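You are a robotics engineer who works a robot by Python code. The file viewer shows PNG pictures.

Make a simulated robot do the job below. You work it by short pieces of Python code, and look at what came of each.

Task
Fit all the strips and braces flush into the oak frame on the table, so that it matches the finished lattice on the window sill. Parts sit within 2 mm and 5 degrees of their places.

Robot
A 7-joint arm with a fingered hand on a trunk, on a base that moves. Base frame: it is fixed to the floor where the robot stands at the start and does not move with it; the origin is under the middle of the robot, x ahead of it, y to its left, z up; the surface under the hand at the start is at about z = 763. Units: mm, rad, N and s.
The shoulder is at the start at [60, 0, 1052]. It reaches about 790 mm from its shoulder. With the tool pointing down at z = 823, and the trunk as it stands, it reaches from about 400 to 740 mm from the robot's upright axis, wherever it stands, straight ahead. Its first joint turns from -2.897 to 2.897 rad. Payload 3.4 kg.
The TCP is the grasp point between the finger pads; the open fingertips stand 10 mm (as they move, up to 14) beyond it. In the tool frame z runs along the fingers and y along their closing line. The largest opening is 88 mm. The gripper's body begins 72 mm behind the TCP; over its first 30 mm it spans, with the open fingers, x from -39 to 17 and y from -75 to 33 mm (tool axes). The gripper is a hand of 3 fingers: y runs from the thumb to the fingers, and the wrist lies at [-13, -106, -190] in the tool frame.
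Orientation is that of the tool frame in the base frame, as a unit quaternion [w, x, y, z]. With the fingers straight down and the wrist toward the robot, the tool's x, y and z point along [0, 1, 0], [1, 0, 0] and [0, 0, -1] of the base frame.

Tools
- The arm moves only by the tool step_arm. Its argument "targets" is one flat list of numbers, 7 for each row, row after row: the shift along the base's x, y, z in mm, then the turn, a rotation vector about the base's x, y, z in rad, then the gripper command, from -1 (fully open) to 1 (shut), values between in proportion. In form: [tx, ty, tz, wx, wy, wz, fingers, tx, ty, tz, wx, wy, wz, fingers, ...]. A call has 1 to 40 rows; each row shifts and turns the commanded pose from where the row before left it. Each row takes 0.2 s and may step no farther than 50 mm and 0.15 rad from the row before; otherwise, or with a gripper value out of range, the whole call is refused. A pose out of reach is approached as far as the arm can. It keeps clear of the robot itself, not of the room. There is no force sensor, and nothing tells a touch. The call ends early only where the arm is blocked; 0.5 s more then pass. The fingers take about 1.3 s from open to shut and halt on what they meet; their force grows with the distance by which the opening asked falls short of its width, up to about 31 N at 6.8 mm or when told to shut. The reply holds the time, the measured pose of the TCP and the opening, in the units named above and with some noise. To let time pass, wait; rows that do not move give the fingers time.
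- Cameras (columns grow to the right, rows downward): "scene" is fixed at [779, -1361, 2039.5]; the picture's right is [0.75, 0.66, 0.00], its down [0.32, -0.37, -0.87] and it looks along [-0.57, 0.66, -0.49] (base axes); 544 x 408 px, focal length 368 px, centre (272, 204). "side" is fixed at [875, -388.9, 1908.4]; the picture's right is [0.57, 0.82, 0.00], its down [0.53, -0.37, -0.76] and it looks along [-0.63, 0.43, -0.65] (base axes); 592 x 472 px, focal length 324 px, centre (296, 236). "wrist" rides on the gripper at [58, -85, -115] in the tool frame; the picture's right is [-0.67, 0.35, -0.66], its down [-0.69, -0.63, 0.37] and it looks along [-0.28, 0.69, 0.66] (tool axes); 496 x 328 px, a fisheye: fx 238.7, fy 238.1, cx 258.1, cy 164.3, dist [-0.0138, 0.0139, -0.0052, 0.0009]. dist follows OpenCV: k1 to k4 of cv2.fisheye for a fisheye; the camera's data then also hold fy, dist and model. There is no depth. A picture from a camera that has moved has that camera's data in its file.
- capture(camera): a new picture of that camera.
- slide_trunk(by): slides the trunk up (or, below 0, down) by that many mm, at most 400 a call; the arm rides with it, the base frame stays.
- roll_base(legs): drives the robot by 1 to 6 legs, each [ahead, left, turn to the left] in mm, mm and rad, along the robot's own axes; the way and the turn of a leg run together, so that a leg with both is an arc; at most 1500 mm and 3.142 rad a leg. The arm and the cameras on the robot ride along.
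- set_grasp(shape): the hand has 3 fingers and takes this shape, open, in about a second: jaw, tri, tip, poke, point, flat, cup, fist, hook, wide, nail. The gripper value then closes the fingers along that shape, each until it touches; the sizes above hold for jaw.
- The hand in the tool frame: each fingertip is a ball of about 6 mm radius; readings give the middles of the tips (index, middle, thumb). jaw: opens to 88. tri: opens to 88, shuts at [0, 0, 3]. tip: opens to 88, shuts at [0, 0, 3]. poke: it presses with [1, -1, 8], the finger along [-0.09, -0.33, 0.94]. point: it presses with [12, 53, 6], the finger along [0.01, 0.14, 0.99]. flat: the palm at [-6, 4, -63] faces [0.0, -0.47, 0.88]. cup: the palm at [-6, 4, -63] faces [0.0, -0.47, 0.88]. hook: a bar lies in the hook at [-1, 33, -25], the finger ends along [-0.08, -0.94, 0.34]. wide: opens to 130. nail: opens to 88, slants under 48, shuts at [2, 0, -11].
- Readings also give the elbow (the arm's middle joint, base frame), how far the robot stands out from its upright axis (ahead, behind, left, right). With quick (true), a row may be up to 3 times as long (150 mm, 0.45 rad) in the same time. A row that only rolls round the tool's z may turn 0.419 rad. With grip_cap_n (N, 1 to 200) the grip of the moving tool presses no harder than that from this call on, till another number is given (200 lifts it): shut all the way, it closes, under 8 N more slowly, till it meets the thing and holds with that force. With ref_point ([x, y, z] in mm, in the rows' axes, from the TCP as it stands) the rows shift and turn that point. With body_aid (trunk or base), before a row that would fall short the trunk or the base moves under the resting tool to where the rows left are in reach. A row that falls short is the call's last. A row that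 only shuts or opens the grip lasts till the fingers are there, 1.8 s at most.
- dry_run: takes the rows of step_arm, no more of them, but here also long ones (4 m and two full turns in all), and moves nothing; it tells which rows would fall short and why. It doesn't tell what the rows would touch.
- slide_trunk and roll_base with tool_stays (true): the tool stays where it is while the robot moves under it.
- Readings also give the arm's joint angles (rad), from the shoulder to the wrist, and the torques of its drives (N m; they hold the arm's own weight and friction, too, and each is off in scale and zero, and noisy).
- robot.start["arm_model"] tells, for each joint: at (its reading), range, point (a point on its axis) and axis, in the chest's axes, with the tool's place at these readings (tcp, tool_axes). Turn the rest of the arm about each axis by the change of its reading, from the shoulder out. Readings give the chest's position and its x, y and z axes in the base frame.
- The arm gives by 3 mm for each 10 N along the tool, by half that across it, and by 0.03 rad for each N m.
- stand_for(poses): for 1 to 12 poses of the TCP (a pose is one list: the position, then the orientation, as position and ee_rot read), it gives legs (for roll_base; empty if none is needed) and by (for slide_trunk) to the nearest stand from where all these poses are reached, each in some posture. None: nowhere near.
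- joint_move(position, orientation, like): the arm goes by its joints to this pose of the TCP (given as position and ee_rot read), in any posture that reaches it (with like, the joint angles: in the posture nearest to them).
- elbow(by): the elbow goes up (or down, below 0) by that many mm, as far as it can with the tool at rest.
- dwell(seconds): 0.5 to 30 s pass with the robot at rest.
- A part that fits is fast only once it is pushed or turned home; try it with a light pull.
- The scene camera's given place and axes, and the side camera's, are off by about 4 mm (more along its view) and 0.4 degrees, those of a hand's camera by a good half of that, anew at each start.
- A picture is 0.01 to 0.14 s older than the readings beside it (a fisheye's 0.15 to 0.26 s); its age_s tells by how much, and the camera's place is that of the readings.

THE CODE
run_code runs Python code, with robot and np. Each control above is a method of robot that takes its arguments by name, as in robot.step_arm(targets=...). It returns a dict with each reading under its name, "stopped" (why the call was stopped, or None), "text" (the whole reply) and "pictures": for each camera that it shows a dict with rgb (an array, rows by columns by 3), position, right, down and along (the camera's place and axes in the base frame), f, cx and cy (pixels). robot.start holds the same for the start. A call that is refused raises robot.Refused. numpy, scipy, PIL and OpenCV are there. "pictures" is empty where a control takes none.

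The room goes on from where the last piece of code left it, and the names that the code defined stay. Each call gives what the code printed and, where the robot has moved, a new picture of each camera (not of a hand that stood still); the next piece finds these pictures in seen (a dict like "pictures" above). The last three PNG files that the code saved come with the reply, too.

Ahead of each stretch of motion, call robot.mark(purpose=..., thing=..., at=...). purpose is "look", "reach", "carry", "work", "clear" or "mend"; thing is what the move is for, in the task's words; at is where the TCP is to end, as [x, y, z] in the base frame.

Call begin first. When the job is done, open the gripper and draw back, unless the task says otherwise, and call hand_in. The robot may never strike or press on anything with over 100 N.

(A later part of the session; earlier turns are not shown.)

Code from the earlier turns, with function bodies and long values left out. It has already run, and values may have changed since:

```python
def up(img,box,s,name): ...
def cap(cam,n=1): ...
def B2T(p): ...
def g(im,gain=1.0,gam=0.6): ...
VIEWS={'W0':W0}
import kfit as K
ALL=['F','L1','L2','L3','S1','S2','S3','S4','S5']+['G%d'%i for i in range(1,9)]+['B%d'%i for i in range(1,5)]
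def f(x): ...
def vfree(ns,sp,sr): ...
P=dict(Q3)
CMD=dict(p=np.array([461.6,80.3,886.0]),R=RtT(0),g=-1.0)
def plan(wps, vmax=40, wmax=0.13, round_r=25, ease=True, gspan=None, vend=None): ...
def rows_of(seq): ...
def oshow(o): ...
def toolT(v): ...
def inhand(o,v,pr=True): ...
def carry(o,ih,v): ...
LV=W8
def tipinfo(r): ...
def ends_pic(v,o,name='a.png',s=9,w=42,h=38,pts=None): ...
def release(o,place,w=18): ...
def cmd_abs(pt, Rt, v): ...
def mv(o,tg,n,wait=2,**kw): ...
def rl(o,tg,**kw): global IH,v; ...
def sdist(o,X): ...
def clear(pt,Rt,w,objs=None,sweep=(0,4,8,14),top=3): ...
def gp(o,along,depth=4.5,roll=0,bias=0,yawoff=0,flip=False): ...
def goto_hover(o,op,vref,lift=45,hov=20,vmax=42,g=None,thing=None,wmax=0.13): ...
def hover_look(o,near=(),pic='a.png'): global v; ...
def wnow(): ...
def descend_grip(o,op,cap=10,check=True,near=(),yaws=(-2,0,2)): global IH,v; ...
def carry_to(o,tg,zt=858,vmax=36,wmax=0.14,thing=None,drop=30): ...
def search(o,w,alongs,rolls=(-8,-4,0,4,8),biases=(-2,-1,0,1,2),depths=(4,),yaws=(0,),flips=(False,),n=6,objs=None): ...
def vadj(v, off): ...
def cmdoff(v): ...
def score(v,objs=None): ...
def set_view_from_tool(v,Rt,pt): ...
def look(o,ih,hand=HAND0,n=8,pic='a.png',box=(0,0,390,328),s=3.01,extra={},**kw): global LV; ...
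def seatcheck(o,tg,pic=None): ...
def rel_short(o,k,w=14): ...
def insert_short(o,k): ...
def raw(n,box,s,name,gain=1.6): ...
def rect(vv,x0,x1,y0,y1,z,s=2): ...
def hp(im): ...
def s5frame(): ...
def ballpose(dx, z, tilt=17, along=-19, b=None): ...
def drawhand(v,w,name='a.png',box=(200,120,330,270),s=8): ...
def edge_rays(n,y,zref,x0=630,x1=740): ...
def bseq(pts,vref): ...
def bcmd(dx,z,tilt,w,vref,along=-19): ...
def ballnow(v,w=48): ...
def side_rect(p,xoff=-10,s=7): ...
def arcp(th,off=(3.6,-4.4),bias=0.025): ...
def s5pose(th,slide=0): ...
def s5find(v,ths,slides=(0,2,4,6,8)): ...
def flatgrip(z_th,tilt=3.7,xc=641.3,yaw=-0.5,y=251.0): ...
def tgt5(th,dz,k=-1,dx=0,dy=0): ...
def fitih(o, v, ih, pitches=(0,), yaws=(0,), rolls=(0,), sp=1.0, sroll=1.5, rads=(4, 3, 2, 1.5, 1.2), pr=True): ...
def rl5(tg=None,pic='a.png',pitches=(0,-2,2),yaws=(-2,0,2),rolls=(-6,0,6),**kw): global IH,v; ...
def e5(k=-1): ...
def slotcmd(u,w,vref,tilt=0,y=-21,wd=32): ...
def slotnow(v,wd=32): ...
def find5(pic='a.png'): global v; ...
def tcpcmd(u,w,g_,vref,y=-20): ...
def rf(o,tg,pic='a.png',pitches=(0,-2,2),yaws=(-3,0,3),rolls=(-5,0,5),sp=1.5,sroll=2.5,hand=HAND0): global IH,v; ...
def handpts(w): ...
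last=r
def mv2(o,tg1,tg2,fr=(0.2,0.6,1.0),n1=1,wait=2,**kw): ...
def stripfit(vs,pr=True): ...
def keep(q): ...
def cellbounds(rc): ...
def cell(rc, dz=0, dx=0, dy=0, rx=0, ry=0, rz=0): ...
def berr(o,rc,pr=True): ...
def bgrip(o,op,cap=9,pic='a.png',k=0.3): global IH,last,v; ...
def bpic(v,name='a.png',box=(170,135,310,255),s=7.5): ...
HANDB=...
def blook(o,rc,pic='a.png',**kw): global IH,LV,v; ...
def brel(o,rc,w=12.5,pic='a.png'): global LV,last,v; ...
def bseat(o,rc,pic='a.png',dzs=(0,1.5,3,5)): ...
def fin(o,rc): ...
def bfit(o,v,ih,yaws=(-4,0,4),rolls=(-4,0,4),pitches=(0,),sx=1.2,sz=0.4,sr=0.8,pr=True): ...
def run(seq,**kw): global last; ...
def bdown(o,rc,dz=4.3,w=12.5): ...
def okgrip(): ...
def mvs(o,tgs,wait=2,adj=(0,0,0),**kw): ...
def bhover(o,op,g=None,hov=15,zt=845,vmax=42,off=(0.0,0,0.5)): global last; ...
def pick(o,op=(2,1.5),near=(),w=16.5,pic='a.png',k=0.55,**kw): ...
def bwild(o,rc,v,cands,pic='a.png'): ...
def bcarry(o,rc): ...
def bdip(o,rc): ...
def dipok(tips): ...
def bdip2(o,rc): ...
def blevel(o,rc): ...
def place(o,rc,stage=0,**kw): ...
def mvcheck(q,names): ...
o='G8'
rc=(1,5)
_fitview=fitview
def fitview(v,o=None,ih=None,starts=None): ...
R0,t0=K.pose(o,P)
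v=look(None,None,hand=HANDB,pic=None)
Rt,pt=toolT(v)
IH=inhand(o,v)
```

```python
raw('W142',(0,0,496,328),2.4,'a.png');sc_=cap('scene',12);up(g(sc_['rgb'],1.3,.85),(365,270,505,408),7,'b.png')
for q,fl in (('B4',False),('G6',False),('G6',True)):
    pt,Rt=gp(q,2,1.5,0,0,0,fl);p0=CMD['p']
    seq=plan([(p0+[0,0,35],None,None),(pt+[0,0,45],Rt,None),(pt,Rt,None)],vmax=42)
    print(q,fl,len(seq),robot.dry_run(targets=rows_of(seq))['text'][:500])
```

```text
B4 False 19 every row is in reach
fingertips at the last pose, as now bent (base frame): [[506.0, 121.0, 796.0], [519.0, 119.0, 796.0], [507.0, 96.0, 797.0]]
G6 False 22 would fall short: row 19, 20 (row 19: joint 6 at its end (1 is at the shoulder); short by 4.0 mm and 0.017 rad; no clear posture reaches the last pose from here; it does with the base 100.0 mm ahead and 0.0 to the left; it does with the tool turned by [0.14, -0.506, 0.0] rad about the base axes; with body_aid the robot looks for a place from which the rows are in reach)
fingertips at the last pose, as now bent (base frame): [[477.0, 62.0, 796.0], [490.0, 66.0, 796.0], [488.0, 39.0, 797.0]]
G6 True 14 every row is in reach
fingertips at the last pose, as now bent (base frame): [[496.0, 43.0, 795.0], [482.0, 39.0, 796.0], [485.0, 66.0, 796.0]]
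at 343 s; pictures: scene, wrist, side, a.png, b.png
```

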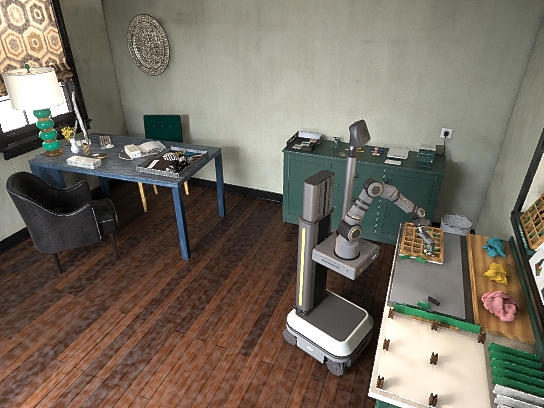

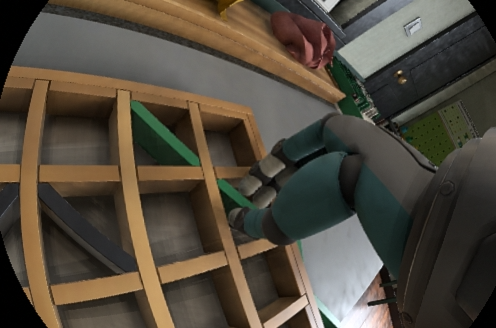

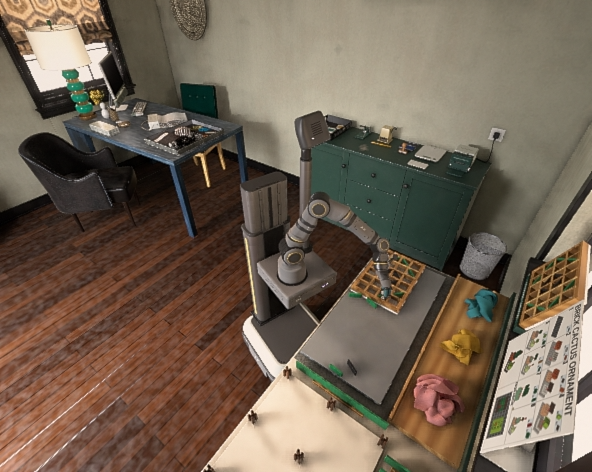

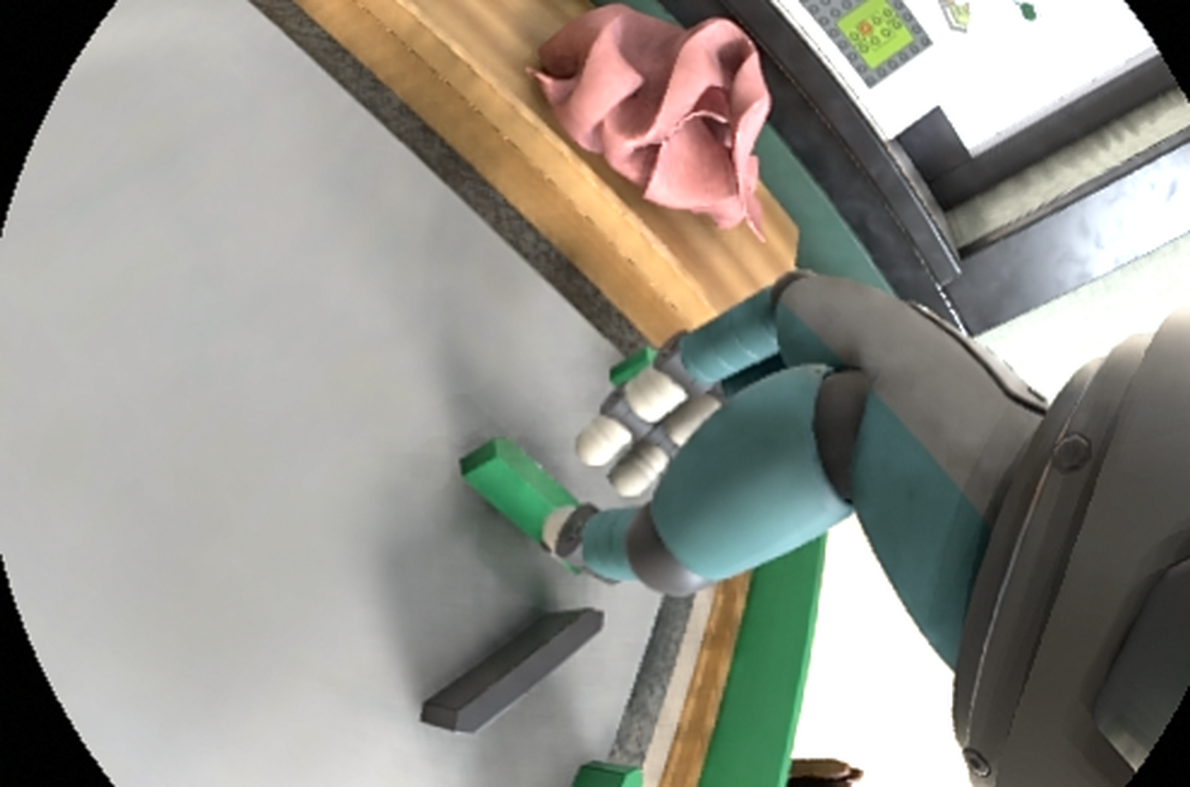

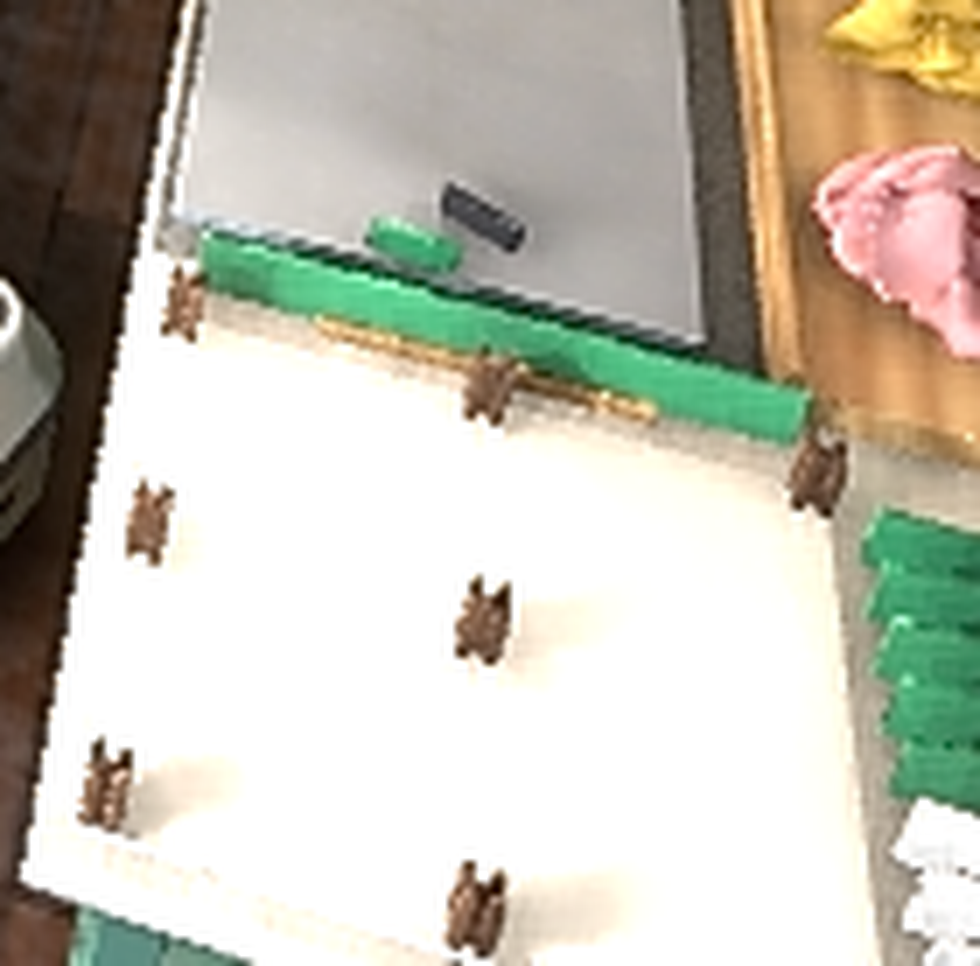

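```python
import inspect
names=['pick','bhover','hover_look','bgrip','okgrip','place','bcarry','bdip','bdip2','blevel','bdown','brel','bseat','fin','cell','gp','clear','search','handpts','plan','lin','hold','run','quiet','gcmd','cmd_to','cmd_for','cmdoff','toolT','look','freeze','drawhand','rect','mvs','mvcheck','blook','bfit','bwild','bpic','berr','raw','cap','up','fitview','seatcheck']
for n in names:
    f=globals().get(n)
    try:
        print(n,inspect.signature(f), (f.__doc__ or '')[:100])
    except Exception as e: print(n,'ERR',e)
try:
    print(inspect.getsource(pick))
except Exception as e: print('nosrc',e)
print({k:np.round(v,2) if not isinstance(v,dict) else v for k,v in P.items()} if isinstance(P,dict) else P)
print(toolT())
```

```text
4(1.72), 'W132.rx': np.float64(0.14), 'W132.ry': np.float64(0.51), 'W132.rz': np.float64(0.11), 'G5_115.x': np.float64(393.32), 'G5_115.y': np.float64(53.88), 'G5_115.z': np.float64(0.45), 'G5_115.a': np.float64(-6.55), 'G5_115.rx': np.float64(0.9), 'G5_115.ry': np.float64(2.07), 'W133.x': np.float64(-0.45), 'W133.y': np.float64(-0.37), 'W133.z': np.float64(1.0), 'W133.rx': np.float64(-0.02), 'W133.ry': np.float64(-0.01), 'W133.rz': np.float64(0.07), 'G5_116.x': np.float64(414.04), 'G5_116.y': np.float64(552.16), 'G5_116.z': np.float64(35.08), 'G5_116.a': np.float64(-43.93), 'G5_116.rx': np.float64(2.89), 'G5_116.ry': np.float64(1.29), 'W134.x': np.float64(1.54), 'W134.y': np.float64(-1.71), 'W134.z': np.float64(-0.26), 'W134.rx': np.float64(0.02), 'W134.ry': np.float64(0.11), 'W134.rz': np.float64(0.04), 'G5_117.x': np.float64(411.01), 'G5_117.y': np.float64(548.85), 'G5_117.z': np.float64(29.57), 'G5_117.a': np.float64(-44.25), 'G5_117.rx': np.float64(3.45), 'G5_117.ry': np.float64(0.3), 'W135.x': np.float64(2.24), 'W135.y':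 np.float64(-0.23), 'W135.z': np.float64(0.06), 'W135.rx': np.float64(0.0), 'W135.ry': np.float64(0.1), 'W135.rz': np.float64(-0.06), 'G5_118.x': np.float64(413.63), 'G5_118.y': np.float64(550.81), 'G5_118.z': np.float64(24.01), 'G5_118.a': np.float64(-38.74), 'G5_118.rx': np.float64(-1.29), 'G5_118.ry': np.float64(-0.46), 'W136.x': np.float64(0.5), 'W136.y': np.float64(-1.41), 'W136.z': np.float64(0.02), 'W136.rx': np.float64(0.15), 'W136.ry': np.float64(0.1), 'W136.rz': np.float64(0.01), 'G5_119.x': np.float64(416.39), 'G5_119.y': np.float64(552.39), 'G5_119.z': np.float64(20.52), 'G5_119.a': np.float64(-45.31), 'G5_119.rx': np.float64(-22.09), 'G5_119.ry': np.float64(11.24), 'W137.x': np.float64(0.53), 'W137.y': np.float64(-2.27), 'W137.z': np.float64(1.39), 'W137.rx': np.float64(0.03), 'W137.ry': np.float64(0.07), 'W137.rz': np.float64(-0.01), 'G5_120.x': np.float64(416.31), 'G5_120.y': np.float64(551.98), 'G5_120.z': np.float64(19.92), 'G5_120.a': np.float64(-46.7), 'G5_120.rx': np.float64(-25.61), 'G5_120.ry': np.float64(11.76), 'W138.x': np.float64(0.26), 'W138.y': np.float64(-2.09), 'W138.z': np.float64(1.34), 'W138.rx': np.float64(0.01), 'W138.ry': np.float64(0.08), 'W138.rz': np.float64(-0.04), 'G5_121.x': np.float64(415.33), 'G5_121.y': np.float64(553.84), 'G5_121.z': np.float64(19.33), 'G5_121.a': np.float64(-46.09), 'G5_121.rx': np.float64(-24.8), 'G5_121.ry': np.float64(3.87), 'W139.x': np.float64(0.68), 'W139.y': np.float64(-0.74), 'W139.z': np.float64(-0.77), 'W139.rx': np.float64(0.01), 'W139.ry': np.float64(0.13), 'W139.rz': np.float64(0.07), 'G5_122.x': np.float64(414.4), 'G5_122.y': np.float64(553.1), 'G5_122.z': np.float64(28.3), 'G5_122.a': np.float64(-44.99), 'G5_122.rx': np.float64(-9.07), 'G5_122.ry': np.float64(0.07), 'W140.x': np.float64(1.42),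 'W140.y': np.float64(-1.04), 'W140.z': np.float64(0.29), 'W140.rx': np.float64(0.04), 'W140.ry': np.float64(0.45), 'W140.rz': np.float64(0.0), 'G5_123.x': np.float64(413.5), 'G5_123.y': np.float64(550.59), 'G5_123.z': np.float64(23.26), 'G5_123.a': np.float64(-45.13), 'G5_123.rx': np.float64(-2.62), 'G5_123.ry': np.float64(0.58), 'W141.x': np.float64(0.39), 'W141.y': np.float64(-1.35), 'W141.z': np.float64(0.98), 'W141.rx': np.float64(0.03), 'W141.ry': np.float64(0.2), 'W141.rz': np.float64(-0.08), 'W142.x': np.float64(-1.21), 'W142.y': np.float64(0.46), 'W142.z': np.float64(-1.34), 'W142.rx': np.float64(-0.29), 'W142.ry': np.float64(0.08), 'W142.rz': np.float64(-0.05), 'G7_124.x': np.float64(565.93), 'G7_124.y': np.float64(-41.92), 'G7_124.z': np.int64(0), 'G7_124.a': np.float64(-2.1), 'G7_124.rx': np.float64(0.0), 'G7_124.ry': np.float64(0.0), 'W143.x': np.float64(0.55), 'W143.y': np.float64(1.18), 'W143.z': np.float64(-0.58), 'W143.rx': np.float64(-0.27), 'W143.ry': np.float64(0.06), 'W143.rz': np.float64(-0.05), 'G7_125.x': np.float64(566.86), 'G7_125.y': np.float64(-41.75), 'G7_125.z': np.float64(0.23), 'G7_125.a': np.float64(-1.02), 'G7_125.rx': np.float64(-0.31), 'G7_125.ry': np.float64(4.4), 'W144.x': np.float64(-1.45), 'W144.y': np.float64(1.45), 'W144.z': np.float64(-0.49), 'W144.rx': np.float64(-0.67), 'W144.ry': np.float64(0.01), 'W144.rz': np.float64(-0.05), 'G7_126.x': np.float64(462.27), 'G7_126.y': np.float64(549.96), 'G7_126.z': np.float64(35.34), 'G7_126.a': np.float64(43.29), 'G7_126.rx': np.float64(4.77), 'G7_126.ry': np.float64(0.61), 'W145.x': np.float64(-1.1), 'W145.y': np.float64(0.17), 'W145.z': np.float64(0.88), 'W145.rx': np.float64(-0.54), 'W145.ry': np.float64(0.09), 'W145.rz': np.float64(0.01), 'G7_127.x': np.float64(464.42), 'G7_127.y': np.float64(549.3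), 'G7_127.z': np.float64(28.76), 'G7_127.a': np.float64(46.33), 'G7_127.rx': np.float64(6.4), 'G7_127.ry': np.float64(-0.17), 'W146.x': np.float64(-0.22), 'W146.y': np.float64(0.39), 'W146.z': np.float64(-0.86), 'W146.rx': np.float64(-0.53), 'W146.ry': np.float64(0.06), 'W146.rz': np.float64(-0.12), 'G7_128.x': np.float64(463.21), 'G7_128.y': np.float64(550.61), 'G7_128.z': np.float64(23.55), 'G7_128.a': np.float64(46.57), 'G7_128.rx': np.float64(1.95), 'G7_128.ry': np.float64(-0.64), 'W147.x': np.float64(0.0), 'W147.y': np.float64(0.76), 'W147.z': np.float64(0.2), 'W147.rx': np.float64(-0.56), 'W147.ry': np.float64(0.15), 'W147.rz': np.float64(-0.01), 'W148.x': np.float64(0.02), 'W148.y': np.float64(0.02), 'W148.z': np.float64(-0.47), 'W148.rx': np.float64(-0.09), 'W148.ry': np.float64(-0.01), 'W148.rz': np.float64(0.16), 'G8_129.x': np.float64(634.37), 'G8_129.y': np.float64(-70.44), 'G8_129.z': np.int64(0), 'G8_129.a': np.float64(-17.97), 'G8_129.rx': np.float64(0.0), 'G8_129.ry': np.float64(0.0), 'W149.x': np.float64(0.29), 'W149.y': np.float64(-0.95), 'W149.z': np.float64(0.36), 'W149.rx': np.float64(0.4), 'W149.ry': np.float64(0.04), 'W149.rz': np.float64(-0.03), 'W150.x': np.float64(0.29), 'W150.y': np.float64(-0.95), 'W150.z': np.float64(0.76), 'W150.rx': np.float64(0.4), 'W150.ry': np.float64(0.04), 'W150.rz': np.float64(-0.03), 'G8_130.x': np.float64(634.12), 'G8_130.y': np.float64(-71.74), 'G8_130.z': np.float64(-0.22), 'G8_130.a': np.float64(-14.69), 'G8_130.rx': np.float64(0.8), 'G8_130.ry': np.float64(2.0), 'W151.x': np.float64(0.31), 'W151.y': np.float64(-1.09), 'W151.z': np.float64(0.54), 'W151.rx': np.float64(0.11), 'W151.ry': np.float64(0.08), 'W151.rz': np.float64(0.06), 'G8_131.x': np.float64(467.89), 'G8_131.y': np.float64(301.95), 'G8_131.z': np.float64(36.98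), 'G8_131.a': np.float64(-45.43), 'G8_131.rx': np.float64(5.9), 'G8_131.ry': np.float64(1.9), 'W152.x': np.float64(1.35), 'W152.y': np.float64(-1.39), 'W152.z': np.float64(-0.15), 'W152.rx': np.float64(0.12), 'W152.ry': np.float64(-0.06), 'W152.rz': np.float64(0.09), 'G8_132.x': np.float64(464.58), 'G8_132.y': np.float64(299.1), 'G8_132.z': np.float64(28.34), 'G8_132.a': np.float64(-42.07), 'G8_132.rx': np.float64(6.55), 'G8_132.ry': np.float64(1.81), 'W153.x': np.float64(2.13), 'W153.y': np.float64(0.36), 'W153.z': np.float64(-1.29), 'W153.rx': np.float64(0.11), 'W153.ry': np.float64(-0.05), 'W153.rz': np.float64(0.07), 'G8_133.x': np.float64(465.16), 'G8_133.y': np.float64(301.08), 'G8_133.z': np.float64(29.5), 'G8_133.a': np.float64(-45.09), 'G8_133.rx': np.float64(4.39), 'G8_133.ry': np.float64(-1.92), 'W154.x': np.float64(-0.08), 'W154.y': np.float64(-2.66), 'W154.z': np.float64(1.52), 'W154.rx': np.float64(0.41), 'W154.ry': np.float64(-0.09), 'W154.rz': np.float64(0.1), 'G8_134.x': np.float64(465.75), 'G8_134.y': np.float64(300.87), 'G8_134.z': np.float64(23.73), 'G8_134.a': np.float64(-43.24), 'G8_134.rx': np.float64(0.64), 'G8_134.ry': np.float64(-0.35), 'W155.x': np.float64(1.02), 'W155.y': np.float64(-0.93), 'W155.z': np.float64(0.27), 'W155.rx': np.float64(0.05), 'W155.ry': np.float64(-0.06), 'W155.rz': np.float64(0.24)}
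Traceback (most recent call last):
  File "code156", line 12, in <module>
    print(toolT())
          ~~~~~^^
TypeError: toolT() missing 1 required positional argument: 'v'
at 343 s; pictures: none, as the robot has not moved
```

```python
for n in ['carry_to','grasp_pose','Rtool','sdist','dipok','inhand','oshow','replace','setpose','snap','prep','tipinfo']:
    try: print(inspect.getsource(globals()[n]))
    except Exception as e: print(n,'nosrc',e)
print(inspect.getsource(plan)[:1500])
print(list(VIEWS.keys())[:12],len(VIEWS),ALL)
for o in ['B4','G6','G1','G2']: oshow(o)
sd=cap('side',8);sc=cap('scene',8)
up(g(sd['rgb'],1.3,.9),(0,0,592,472),2,'a.png');up(g(sc['rgb'],1.3,.9),(0,0,544,408),2,'b.png')
```

```text
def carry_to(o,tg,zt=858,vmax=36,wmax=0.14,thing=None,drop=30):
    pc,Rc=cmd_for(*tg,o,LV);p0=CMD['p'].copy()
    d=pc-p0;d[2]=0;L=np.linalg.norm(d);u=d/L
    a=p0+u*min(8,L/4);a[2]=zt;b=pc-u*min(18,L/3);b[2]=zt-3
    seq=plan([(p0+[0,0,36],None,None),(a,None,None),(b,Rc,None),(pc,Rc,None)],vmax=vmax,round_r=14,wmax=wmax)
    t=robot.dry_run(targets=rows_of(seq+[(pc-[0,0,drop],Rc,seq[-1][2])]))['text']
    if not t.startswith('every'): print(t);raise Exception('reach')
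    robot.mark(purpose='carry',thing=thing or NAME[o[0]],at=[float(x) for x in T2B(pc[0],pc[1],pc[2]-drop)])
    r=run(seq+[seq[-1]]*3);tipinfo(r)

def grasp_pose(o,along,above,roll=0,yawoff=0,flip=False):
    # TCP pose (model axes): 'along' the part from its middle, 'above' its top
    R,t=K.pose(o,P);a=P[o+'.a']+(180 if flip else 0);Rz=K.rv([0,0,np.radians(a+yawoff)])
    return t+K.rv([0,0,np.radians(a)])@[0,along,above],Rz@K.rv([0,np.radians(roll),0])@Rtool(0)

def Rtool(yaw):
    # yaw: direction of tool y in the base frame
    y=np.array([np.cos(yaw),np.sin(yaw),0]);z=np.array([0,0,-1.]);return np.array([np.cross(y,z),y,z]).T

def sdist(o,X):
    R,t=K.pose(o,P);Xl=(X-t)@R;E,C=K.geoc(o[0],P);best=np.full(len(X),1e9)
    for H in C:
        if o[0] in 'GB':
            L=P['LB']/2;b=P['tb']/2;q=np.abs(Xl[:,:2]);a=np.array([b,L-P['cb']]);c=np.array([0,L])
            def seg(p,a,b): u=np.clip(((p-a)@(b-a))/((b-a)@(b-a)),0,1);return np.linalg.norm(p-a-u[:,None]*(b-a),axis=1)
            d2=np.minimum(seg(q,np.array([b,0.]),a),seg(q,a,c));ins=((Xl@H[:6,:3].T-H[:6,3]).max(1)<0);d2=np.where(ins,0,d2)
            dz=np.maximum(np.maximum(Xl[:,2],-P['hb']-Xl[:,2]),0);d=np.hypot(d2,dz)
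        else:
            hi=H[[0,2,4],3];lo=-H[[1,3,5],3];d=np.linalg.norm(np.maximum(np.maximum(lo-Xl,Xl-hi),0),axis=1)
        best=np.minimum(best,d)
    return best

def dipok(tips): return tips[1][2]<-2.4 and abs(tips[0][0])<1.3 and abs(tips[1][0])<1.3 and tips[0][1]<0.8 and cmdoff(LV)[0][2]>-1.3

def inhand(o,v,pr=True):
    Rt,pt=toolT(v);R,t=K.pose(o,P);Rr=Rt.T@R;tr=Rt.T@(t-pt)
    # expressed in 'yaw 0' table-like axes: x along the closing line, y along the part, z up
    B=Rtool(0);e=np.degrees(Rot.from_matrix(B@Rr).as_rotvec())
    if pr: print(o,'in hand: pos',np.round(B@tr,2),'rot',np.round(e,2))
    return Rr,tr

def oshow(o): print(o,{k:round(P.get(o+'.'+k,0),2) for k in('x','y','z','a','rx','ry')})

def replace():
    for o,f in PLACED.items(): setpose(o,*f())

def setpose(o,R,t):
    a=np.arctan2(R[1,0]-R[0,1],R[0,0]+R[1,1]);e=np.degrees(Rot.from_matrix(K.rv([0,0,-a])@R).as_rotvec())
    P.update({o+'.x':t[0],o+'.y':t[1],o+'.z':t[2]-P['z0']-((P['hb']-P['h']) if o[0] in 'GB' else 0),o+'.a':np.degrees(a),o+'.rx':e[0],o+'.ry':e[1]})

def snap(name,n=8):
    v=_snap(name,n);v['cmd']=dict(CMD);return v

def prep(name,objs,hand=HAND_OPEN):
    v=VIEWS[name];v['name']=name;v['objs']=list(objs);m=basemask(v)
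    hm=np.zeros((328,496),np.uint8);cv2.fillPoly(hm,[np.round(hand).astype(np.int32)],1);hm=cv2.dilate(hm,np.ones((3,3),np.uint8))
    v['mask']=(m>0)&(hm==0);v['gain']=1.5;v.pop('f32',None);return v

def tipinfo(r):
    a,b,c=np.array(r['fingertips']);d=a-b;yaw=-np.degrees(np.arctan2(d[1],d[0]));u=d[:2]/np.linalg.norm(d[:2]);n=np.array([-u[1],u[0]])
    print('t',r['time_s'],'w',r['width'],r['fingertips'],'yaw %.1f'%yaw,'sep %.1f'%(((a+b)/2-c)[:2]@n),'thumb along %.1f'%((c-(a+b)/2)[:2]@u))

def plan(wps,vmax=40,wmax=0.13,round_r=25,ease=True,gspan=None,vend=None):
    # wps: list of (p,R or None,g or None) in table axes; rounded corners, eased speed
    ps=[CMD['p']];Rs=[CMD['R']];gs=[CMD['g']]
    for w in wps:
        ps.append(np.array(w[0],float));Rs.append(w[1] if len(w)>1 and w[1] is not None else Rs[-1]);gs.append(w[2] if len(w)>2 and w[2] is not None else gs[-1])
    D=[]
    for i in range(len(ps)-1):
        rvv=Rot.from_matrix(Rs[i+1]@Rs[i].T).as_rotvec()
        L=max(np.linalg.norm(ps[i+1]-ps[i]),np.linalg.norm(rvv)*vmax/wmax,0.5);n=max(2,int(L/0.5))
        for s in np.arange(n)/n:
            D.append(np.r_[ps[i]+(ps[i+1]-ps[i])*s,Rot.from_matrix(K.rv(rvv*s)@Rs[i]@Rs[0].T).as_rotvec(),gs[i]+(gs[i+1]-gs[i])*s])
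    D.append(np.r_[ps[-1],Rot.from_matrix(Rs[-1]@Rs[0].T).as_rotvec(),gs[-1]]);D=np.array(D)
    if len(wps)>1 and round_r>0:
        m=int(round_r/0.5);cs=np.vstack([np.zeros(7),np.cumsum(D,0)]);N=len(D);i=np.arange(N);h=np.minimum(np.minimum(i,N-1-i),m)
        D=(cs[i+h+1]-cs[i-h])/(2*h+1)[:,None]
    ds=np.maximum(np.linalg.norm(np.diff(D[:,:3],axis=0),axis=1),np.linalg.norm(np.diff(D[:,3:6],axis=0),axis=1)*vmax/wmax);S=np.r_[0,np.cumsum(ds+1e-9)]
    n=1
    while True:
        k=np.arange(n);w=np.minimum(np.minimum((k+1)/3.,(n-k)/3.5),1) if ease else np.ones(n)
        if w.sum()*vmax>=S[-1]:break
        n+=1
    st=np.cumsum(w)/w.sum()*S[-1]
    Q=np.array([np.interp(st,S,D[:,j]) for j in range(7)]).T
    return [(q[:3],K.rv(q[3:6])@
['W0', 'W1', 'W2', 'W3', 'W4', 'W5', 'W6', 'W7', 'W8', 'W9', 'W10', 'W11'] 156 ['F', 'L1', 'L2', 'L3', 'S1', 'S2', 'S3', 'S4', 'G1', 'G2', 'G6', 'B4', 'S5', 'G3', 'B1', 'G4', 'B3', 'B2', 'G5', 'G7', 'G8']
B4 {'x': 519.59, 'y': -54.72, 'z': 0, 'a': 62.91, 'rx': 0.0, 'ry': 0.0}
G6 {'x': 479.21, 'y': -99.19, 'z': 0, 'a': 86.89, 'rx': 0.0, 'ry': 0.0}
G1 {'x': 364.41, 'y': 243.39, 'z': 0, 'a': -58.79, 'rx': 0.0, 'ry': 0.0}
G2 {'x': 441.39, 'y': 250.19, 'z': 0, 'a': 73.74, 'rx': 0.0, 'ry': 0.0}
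at 343 s; pictures: a.png, b.png
```

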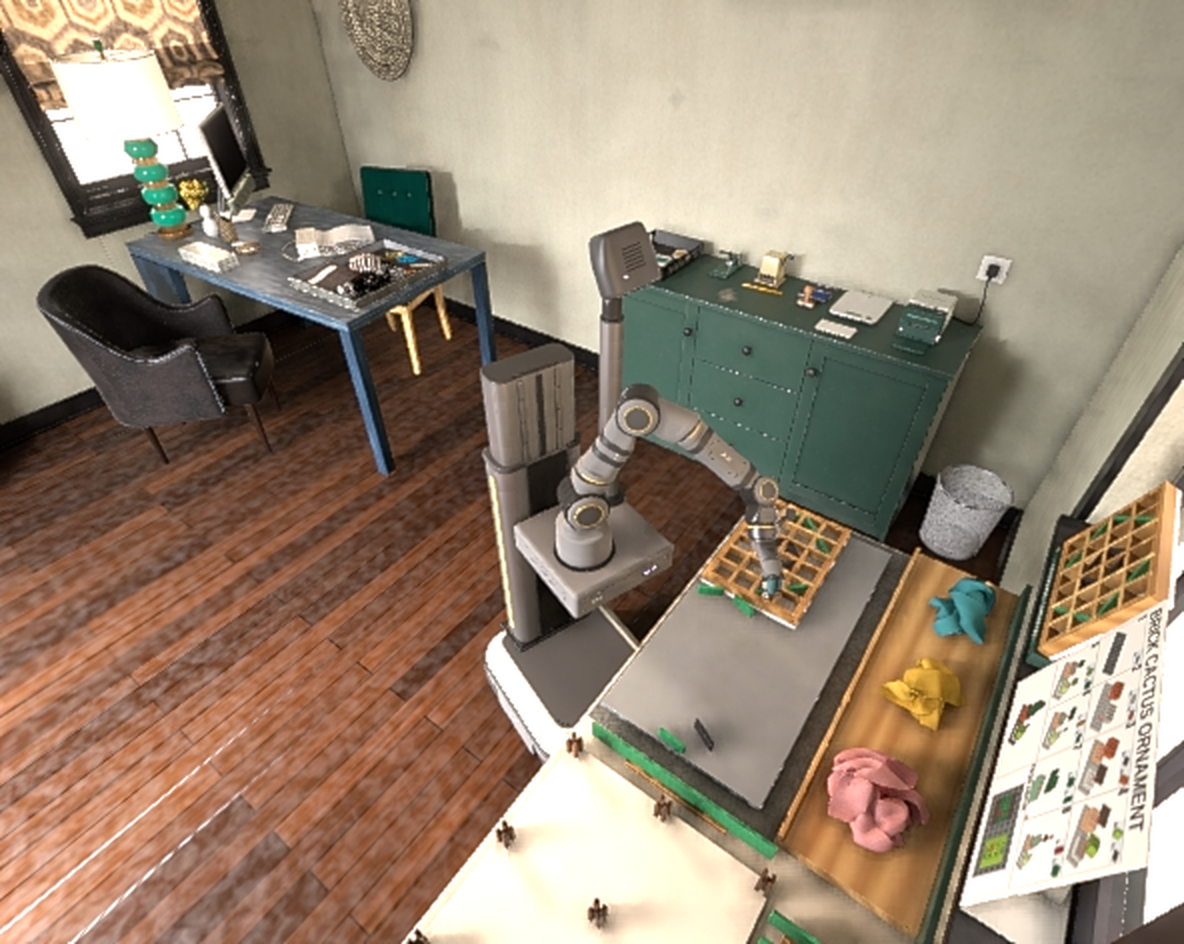

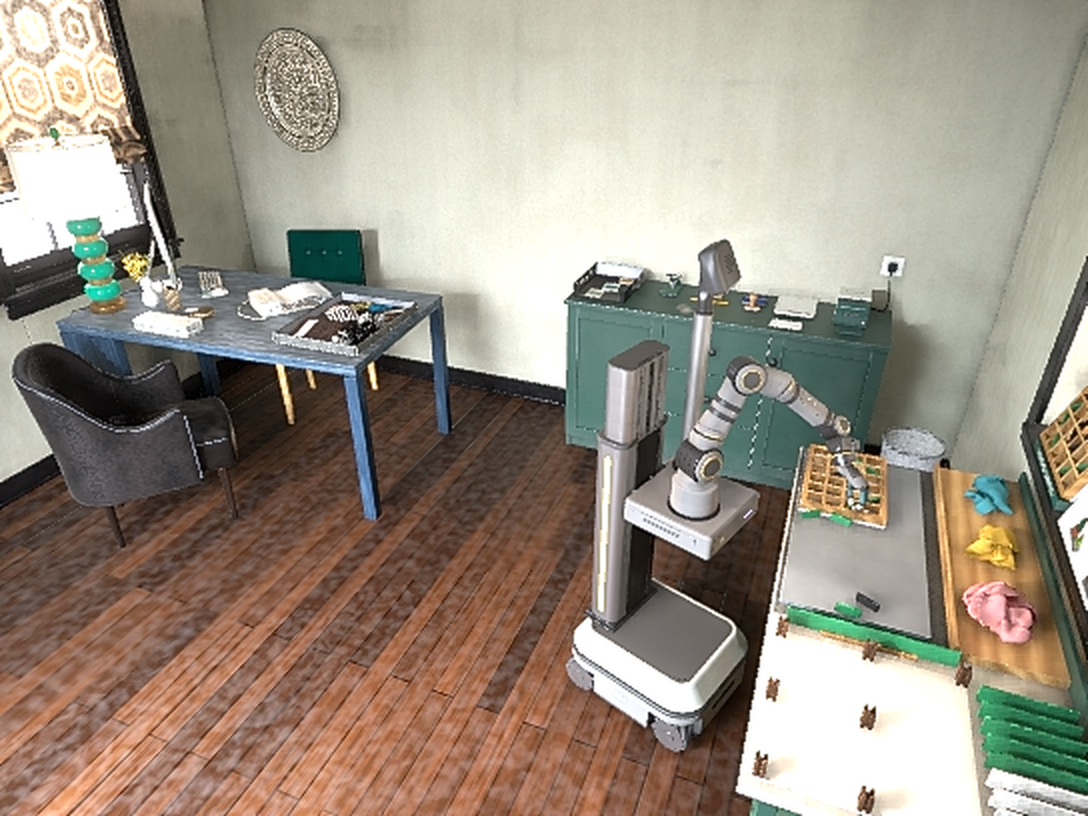

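```python
up(g(sd['rgb'],1.3,.9),(280,335,410,440),9,'a.png');up(g(sc['rgb'],1.3,.9),(380,280,500,350),9,'b.png')
print([k for k in VIEWS if not k.startswith('W')])
print({k:sd[k] for k in sd if k not in('rgb','all')})
```

```text
[]
{'position': array([ 875. , -388.9, 1908.4]), 'right': array([0.569, 0.823, 0.   ]), 'down': array([ 0.534, -0.369, -0.76 ]), 'along': array([-0.625,  0.433, -0.649]), 'f': 324.5, 'cx': 296.0, 'cy': 236.0, 'age_s': 0.104}
at 343 s; pictures: a.png, b.png
```

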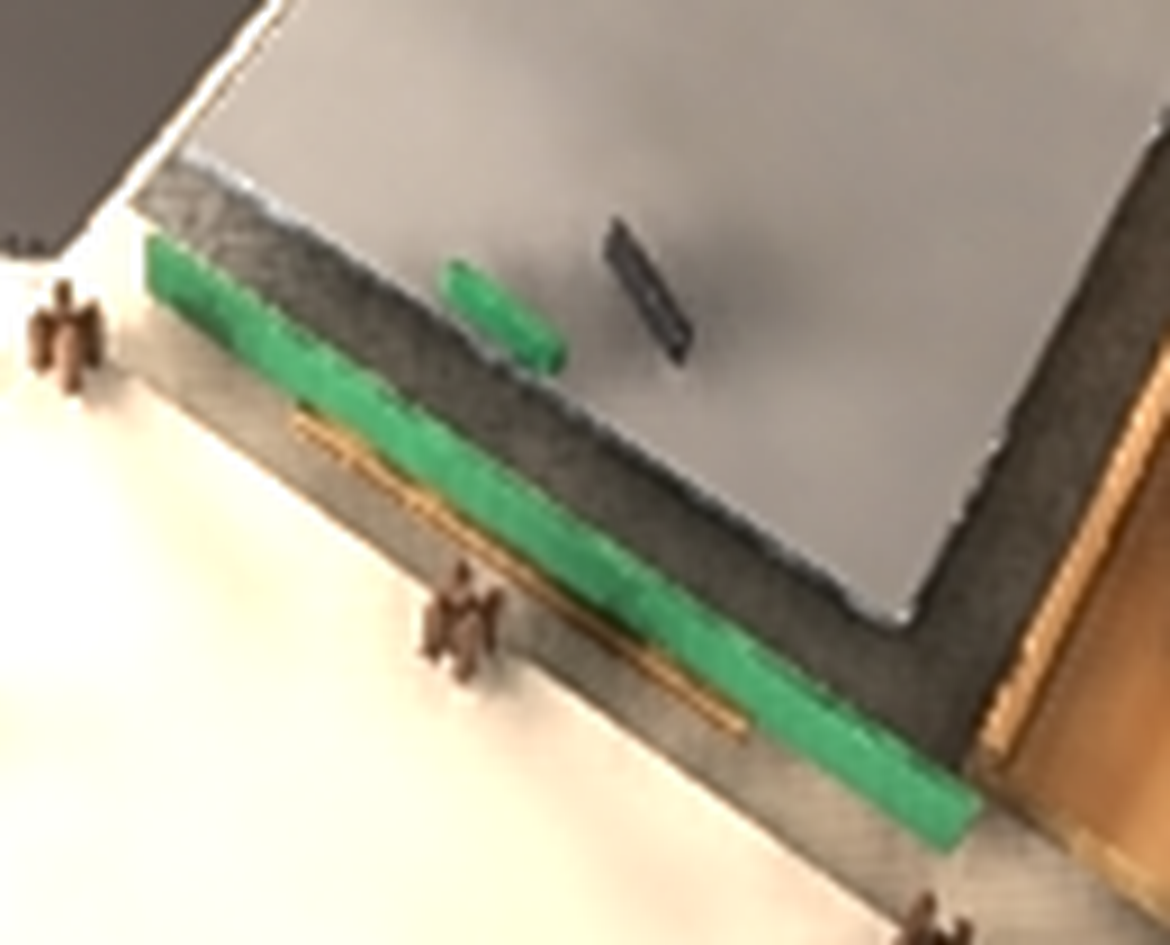

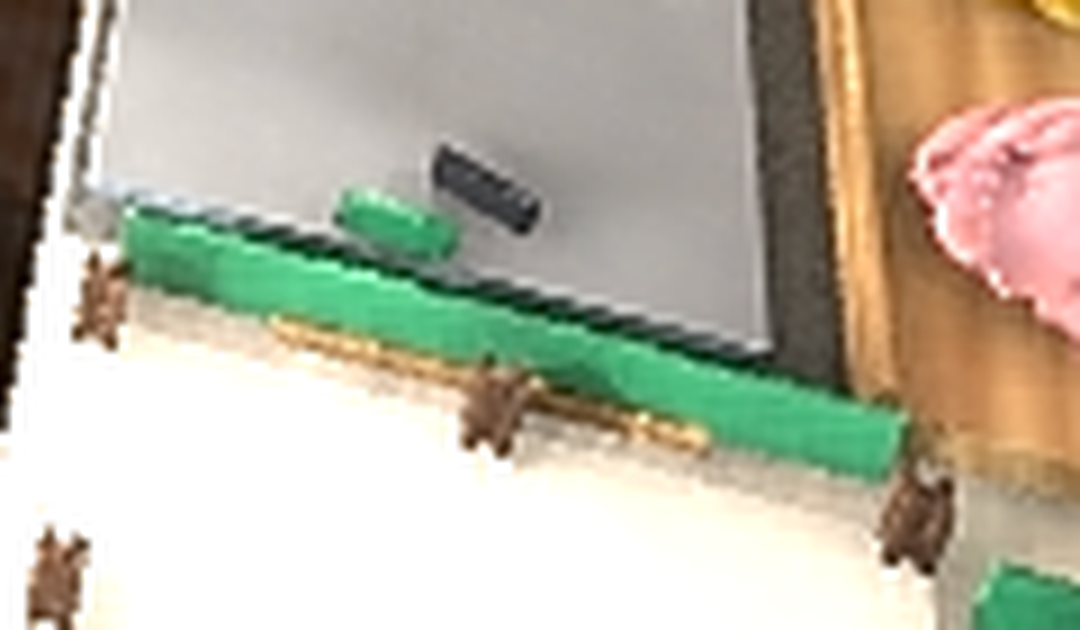

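```python
def ray_(c,u,v_):
    d=c['along']+c['right']*(u-c['cx'])/c['f']+c['down']*(v_-c['cy'])/c['f'];return c['position'],d/np.linalg.norm(d)
def tri_(a,b):
    r=[ray_(sd,280+a[0]/9-.5,335+a[1]/9-.5),ray_(sc,380+b[0]/9-.5,280+b[1]/9-.5)]
    A=sum(np.eye(3)-np.outer(d,d) for o_,d in r);bb=sum((np.eye(3)-np.outer(d,d))@o_ for o_,d in r);X=np.linalg.solve(A,bb)
    return np.round(B2T(X),1),round(float(np.linalg.norm(np.cross(X-r[0][0],r[0][1]))),1)
print('top L',tri_((152,232),(127,202)),'bot L',tri_((150,295),(130,280)))
print('top R',tri_((982,803),(908,415)),'bot R',tri_((945,852),(885,480)))
print('G6 top L',tri_((450,262),(345,190)),'R',tri_((565,345),(458,228)))
print('B4 top L',tri_((615,220),(440,147)),'R',tri_((692,335),(540,205)))
print('board corner',tri_((905,625),(770,352)))
for o in('G6','B4'):
    R,t=K.pose(o,P);print(o,t+R@[0,28.9,0],t-R@[0,28.9,0])
```

```text
top L (array([ 347.5, -161.5,  806.9]), 2.3) bot L (array([ 353.6, -168.2,  765.4]), 1.7)
top R (array([ 706. , -155. ,  804.3]), 0.7) bot R (array([ 703.6, -162.5,  767.9]), 2.1)
G6 top L (array([449.1, -96.5, 797.9]), 0.3) R (array([504. , -96.9, 794.2]), 0.9)
B4 top L (array([492.7, -39.7, 795.1]), 0.4) R (array([542. , -63.5, 794.8]), 1.1)
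board corner (array([ 655.8, -101.2,  771.7]), 0.1)
G6 [450.353 -97.622 800.17 ] [ 508.068 -100.755  800.17 ]
B4 [493.857 -41.559 800.17 ] [545.318 -67.877 800.17 ]
at 343 s; pictures: none, as the robot has not moved
```

```python
o='B4';rc=(2,3);pick(o,near=('G6',));print(place(o,rc) if okgrip() else 'check grip')
```

```text
t 347.2 T [517.7 -56.9 814.3] read-cmd [-0.1 -3.  -1.4] w 16.9 tau [1.3, -12.5, 0.16, -4.38, 0.47, 0.35] rows 22
W156 view scores [133, 133, 131] cmd-true [0.  2.3 0.1] [-0.1  0.1 -0.1]
W156 n 226 med|r| 0.16 | 
B4 {'x': 520.21, 'y': -55.08, 'z': 0, 'a': 62.71, 'rx': 0.0, 'ry': 0.0}
G6 {'x': 480.0, 'y': -99.58, 'z': 0, 'a': 86.32, 'rx': 0.0, 'ry': 0.0}
clearance [(3.9, 'B4', 'thumb'), (16.9, 'G6', 'thumb'), (264.0, 'G2', 'index')]
t 349.3 T [518.1 -53.5 798.8] read-cmd [-0.1 -0.9  0. ] w 16.9 tau [1.08, -12.61, 0.15, -4.74, 0.43, 0.29] rows 4
t 350.7 w 4.1 [[5.0, 7.2, 2.9], [-8.4, 7.5, 3.0], [0.2, -9.3, 1.8]] yaw 1.3 sep 16.6 thumb along 2.3
W157 view scores [74, 30, 30] cmd-true [-0.5  1.5 -1.5] [-0.   0.1  0.1]
tool z below top -0.1
scores [(52, 59.4, 3.6, 0.3), (52, 59.4, 3.6, 0.3), (52, 59.5, 3.6, 0.3), (52, 59.4, 3.5, 0.3), (52, 59.4, 3.5, 0.3)]
B4 in hand: pos [ 0.24 -1.45  0.18] rot [-0.33  3.7  -3.23]
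B4 {'x': 520.05, 'y': -54.59, 'z': 0.25, 'a': 59.36, 'rx': -0.47, 'ry': 3.62}
t 355.1 T [413.1 401.7 833.9] read-cmd [-0.1 -1.2 -1.2] w 3.3 tau [1.46, -6.28, 0.34, -4.73, 0.27, 0.11] rows 18
t 355.1 w 3.3 [[5.7, 5.8, 3.5], [-9.7, 6.9, 4.8], [0.2, -9.3, 1.8]] yaw 4.1 sep 15.5 thumb along 3.3
W158 view scores [1739, 1739, 1739] cmd-true [0.2 1.4 1.5] [0.3 0.2 0.2]
B4 in hand: pos [ 0.24 -1.74  0.04] rot [-0.18  3.65 -2.39]
B4 (2, 3) top [-0.35  0.27 25.47] rot [5.8  0.04 0.72] bottom tips + [-0.74  2.32  6.72] - [-0.02  2.62  0.88]
t 356.5 T [415.5 402.1 828. ] read-cmd [ 0.   0.9 -1.4] w 3.3 tau [0.91, -5.75, 0.7, -4.57, 0.3, 0.06] rows 7
W159 view scores [1717, 1716, 1716] cmd-true [-0.6  1.3  0.6] [0.  0.2 0. ]
B4 in hand: pos [-0.02 -1.78  0.03] rot [ 0.05  3.35 -2.98]
B4 (2, 3) top [ 0.33 -3.01 20.7 ] rot [ 6.48 -0.45 -0.36] bottom tips + [ 0.68 -0.74  2.32] - [ 0.34 -0.37 -4.2 ]
t 357.6 T [413.5 402.5 823. ] read-cmd [ 0.4 -0.5 -1. ] w 3.3 tau [0.72, -6.23, 0.97, -3.79, 0.26, -0.05] rows 5
W160 view scores [1762, 1761, 1761] cmd-true [-0.4  1.5 -0.2] [-0.2  0.   0.1]
B4 in hand: pos [-1.16 -2.25  0.12] rot [ 3.68  1.11 -3.73]
B4 (2, 3) top [-1.43 -0.62 16.26] rot [ 3.95 -2.16 -0.7 ] bottom tips + [-0.28  0.8  -3.46] - [-0.91  0.94 -7.45]
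check after level
at 358 s; pictures: scene, wrist, side, c.png, b.png, a.png
```

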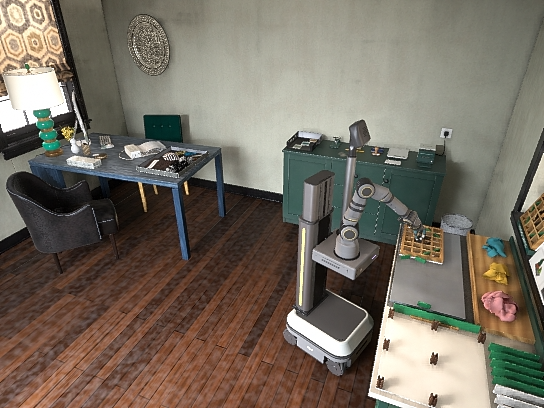

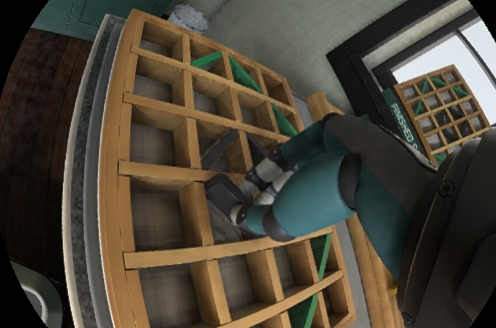

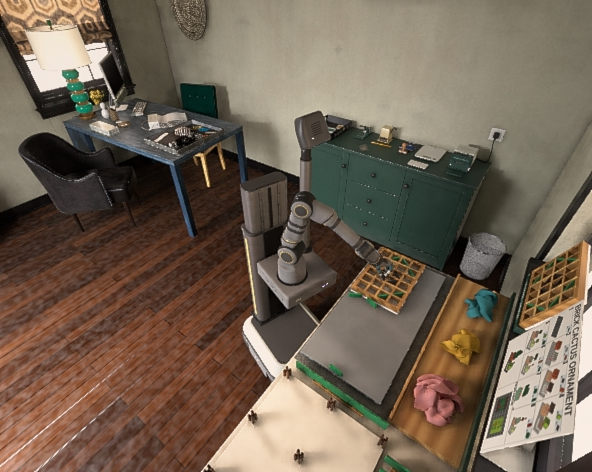

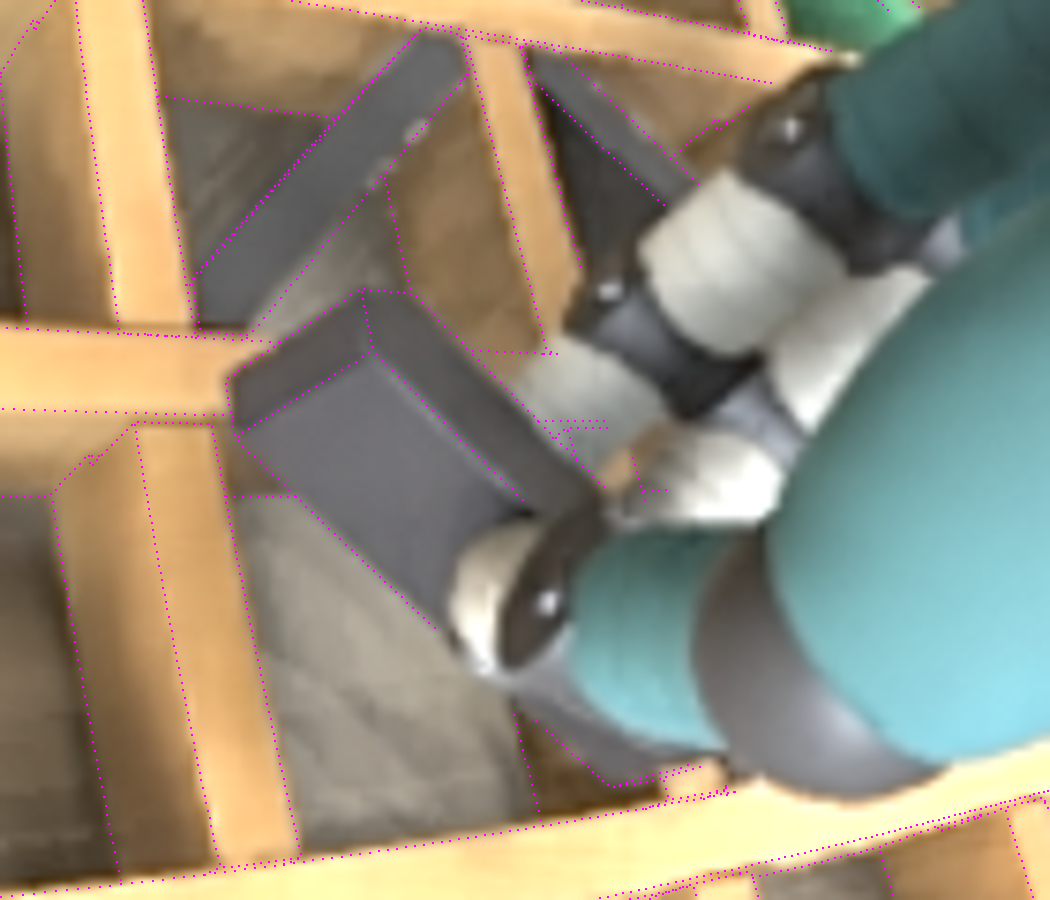

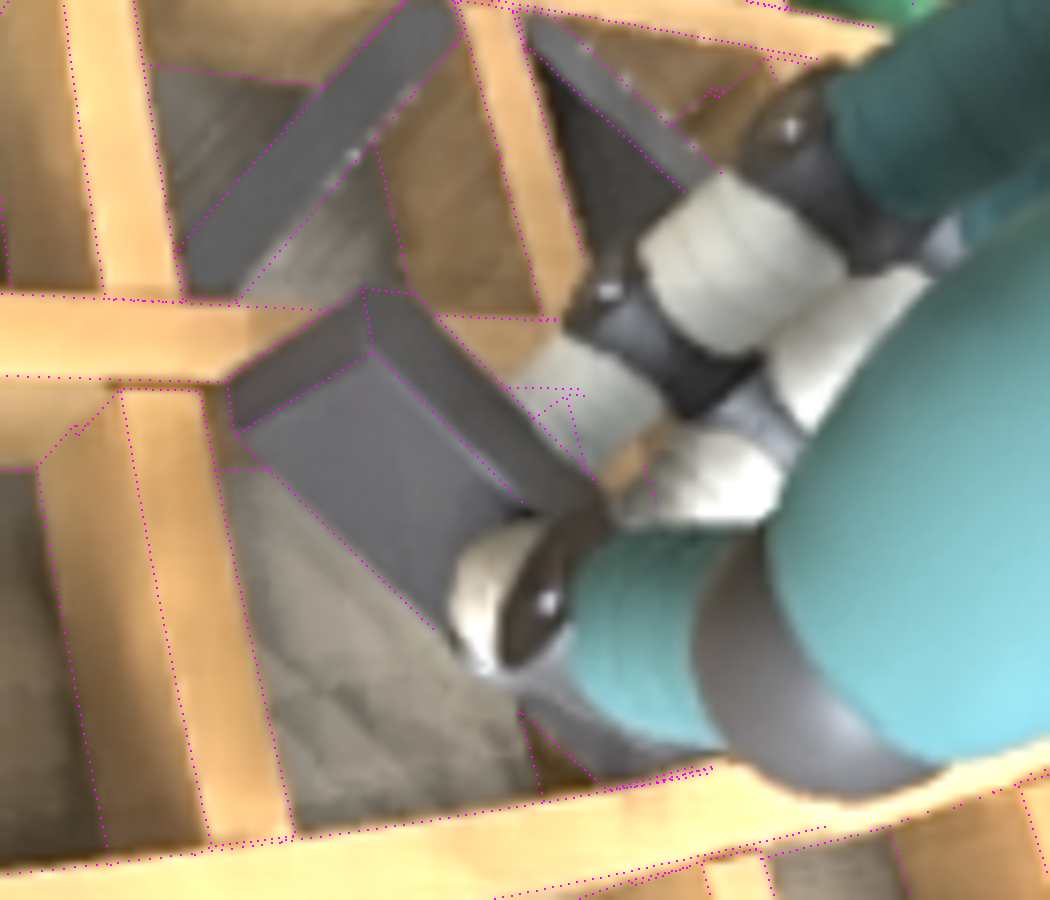

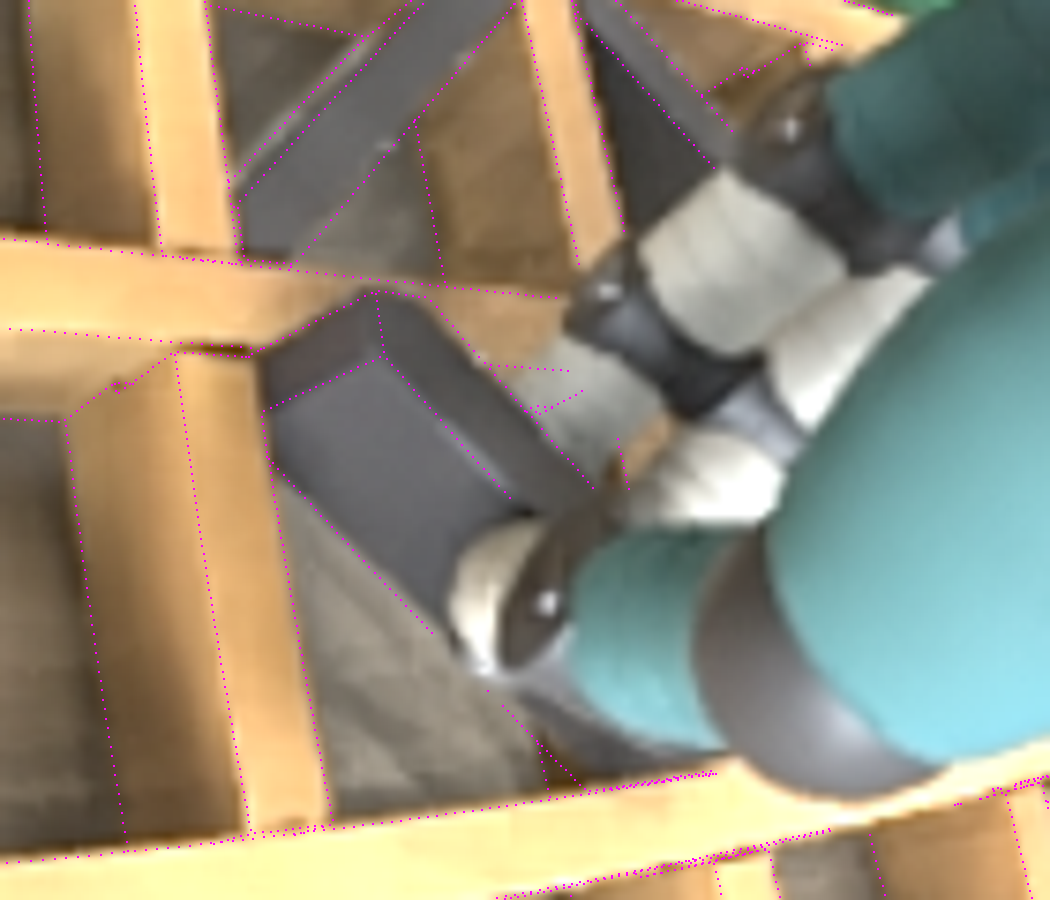

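```python
tipinfo(last)
c=[cell(rc,dz,dy=dy,rx=rx,dx=dx) for dz,rx in ((15.5,0),(16.3,4),(17.5,7),(18.3,8),(17,10)) for dy in (-0.5,0.8) for dx in(-.5,.5)]
bwild(o,rc,LV,c,pic='a.png');raw(LV,(185,160,285,250),10,'b.png',gain=2.2);raw('W159',(185,160,285,250),10,'c.png',gain=2.2)
```

```text
t 357.6 w 3.3 [[5.7, 5.8, 3.5], [-9.7, 6.9, 4.8], [0.2, -9.3, 1.8]] yaw 4.1 sep 15.5 thumb along 3.3
[(34, -0.9, 14.7), (33, -0.8, 14.9), (32, -0.4, 15.1), (31, -0.4, 15.3), (29, -0.3, 15.0), (29, -0.2, 15.1), (29, 0.2, 15.5), (29, -0.3, 15.3)]
B4 (2, 3) top [ 0.77 -0.57 15.11] rot [-0.85 -0.02 -1.1 ] bottom tips + [ 1.33 -0.9  -7.09] - [ 0.22 -0.88 -6.23]
at 358 s; pictures: a.png, b.png, c.png
```

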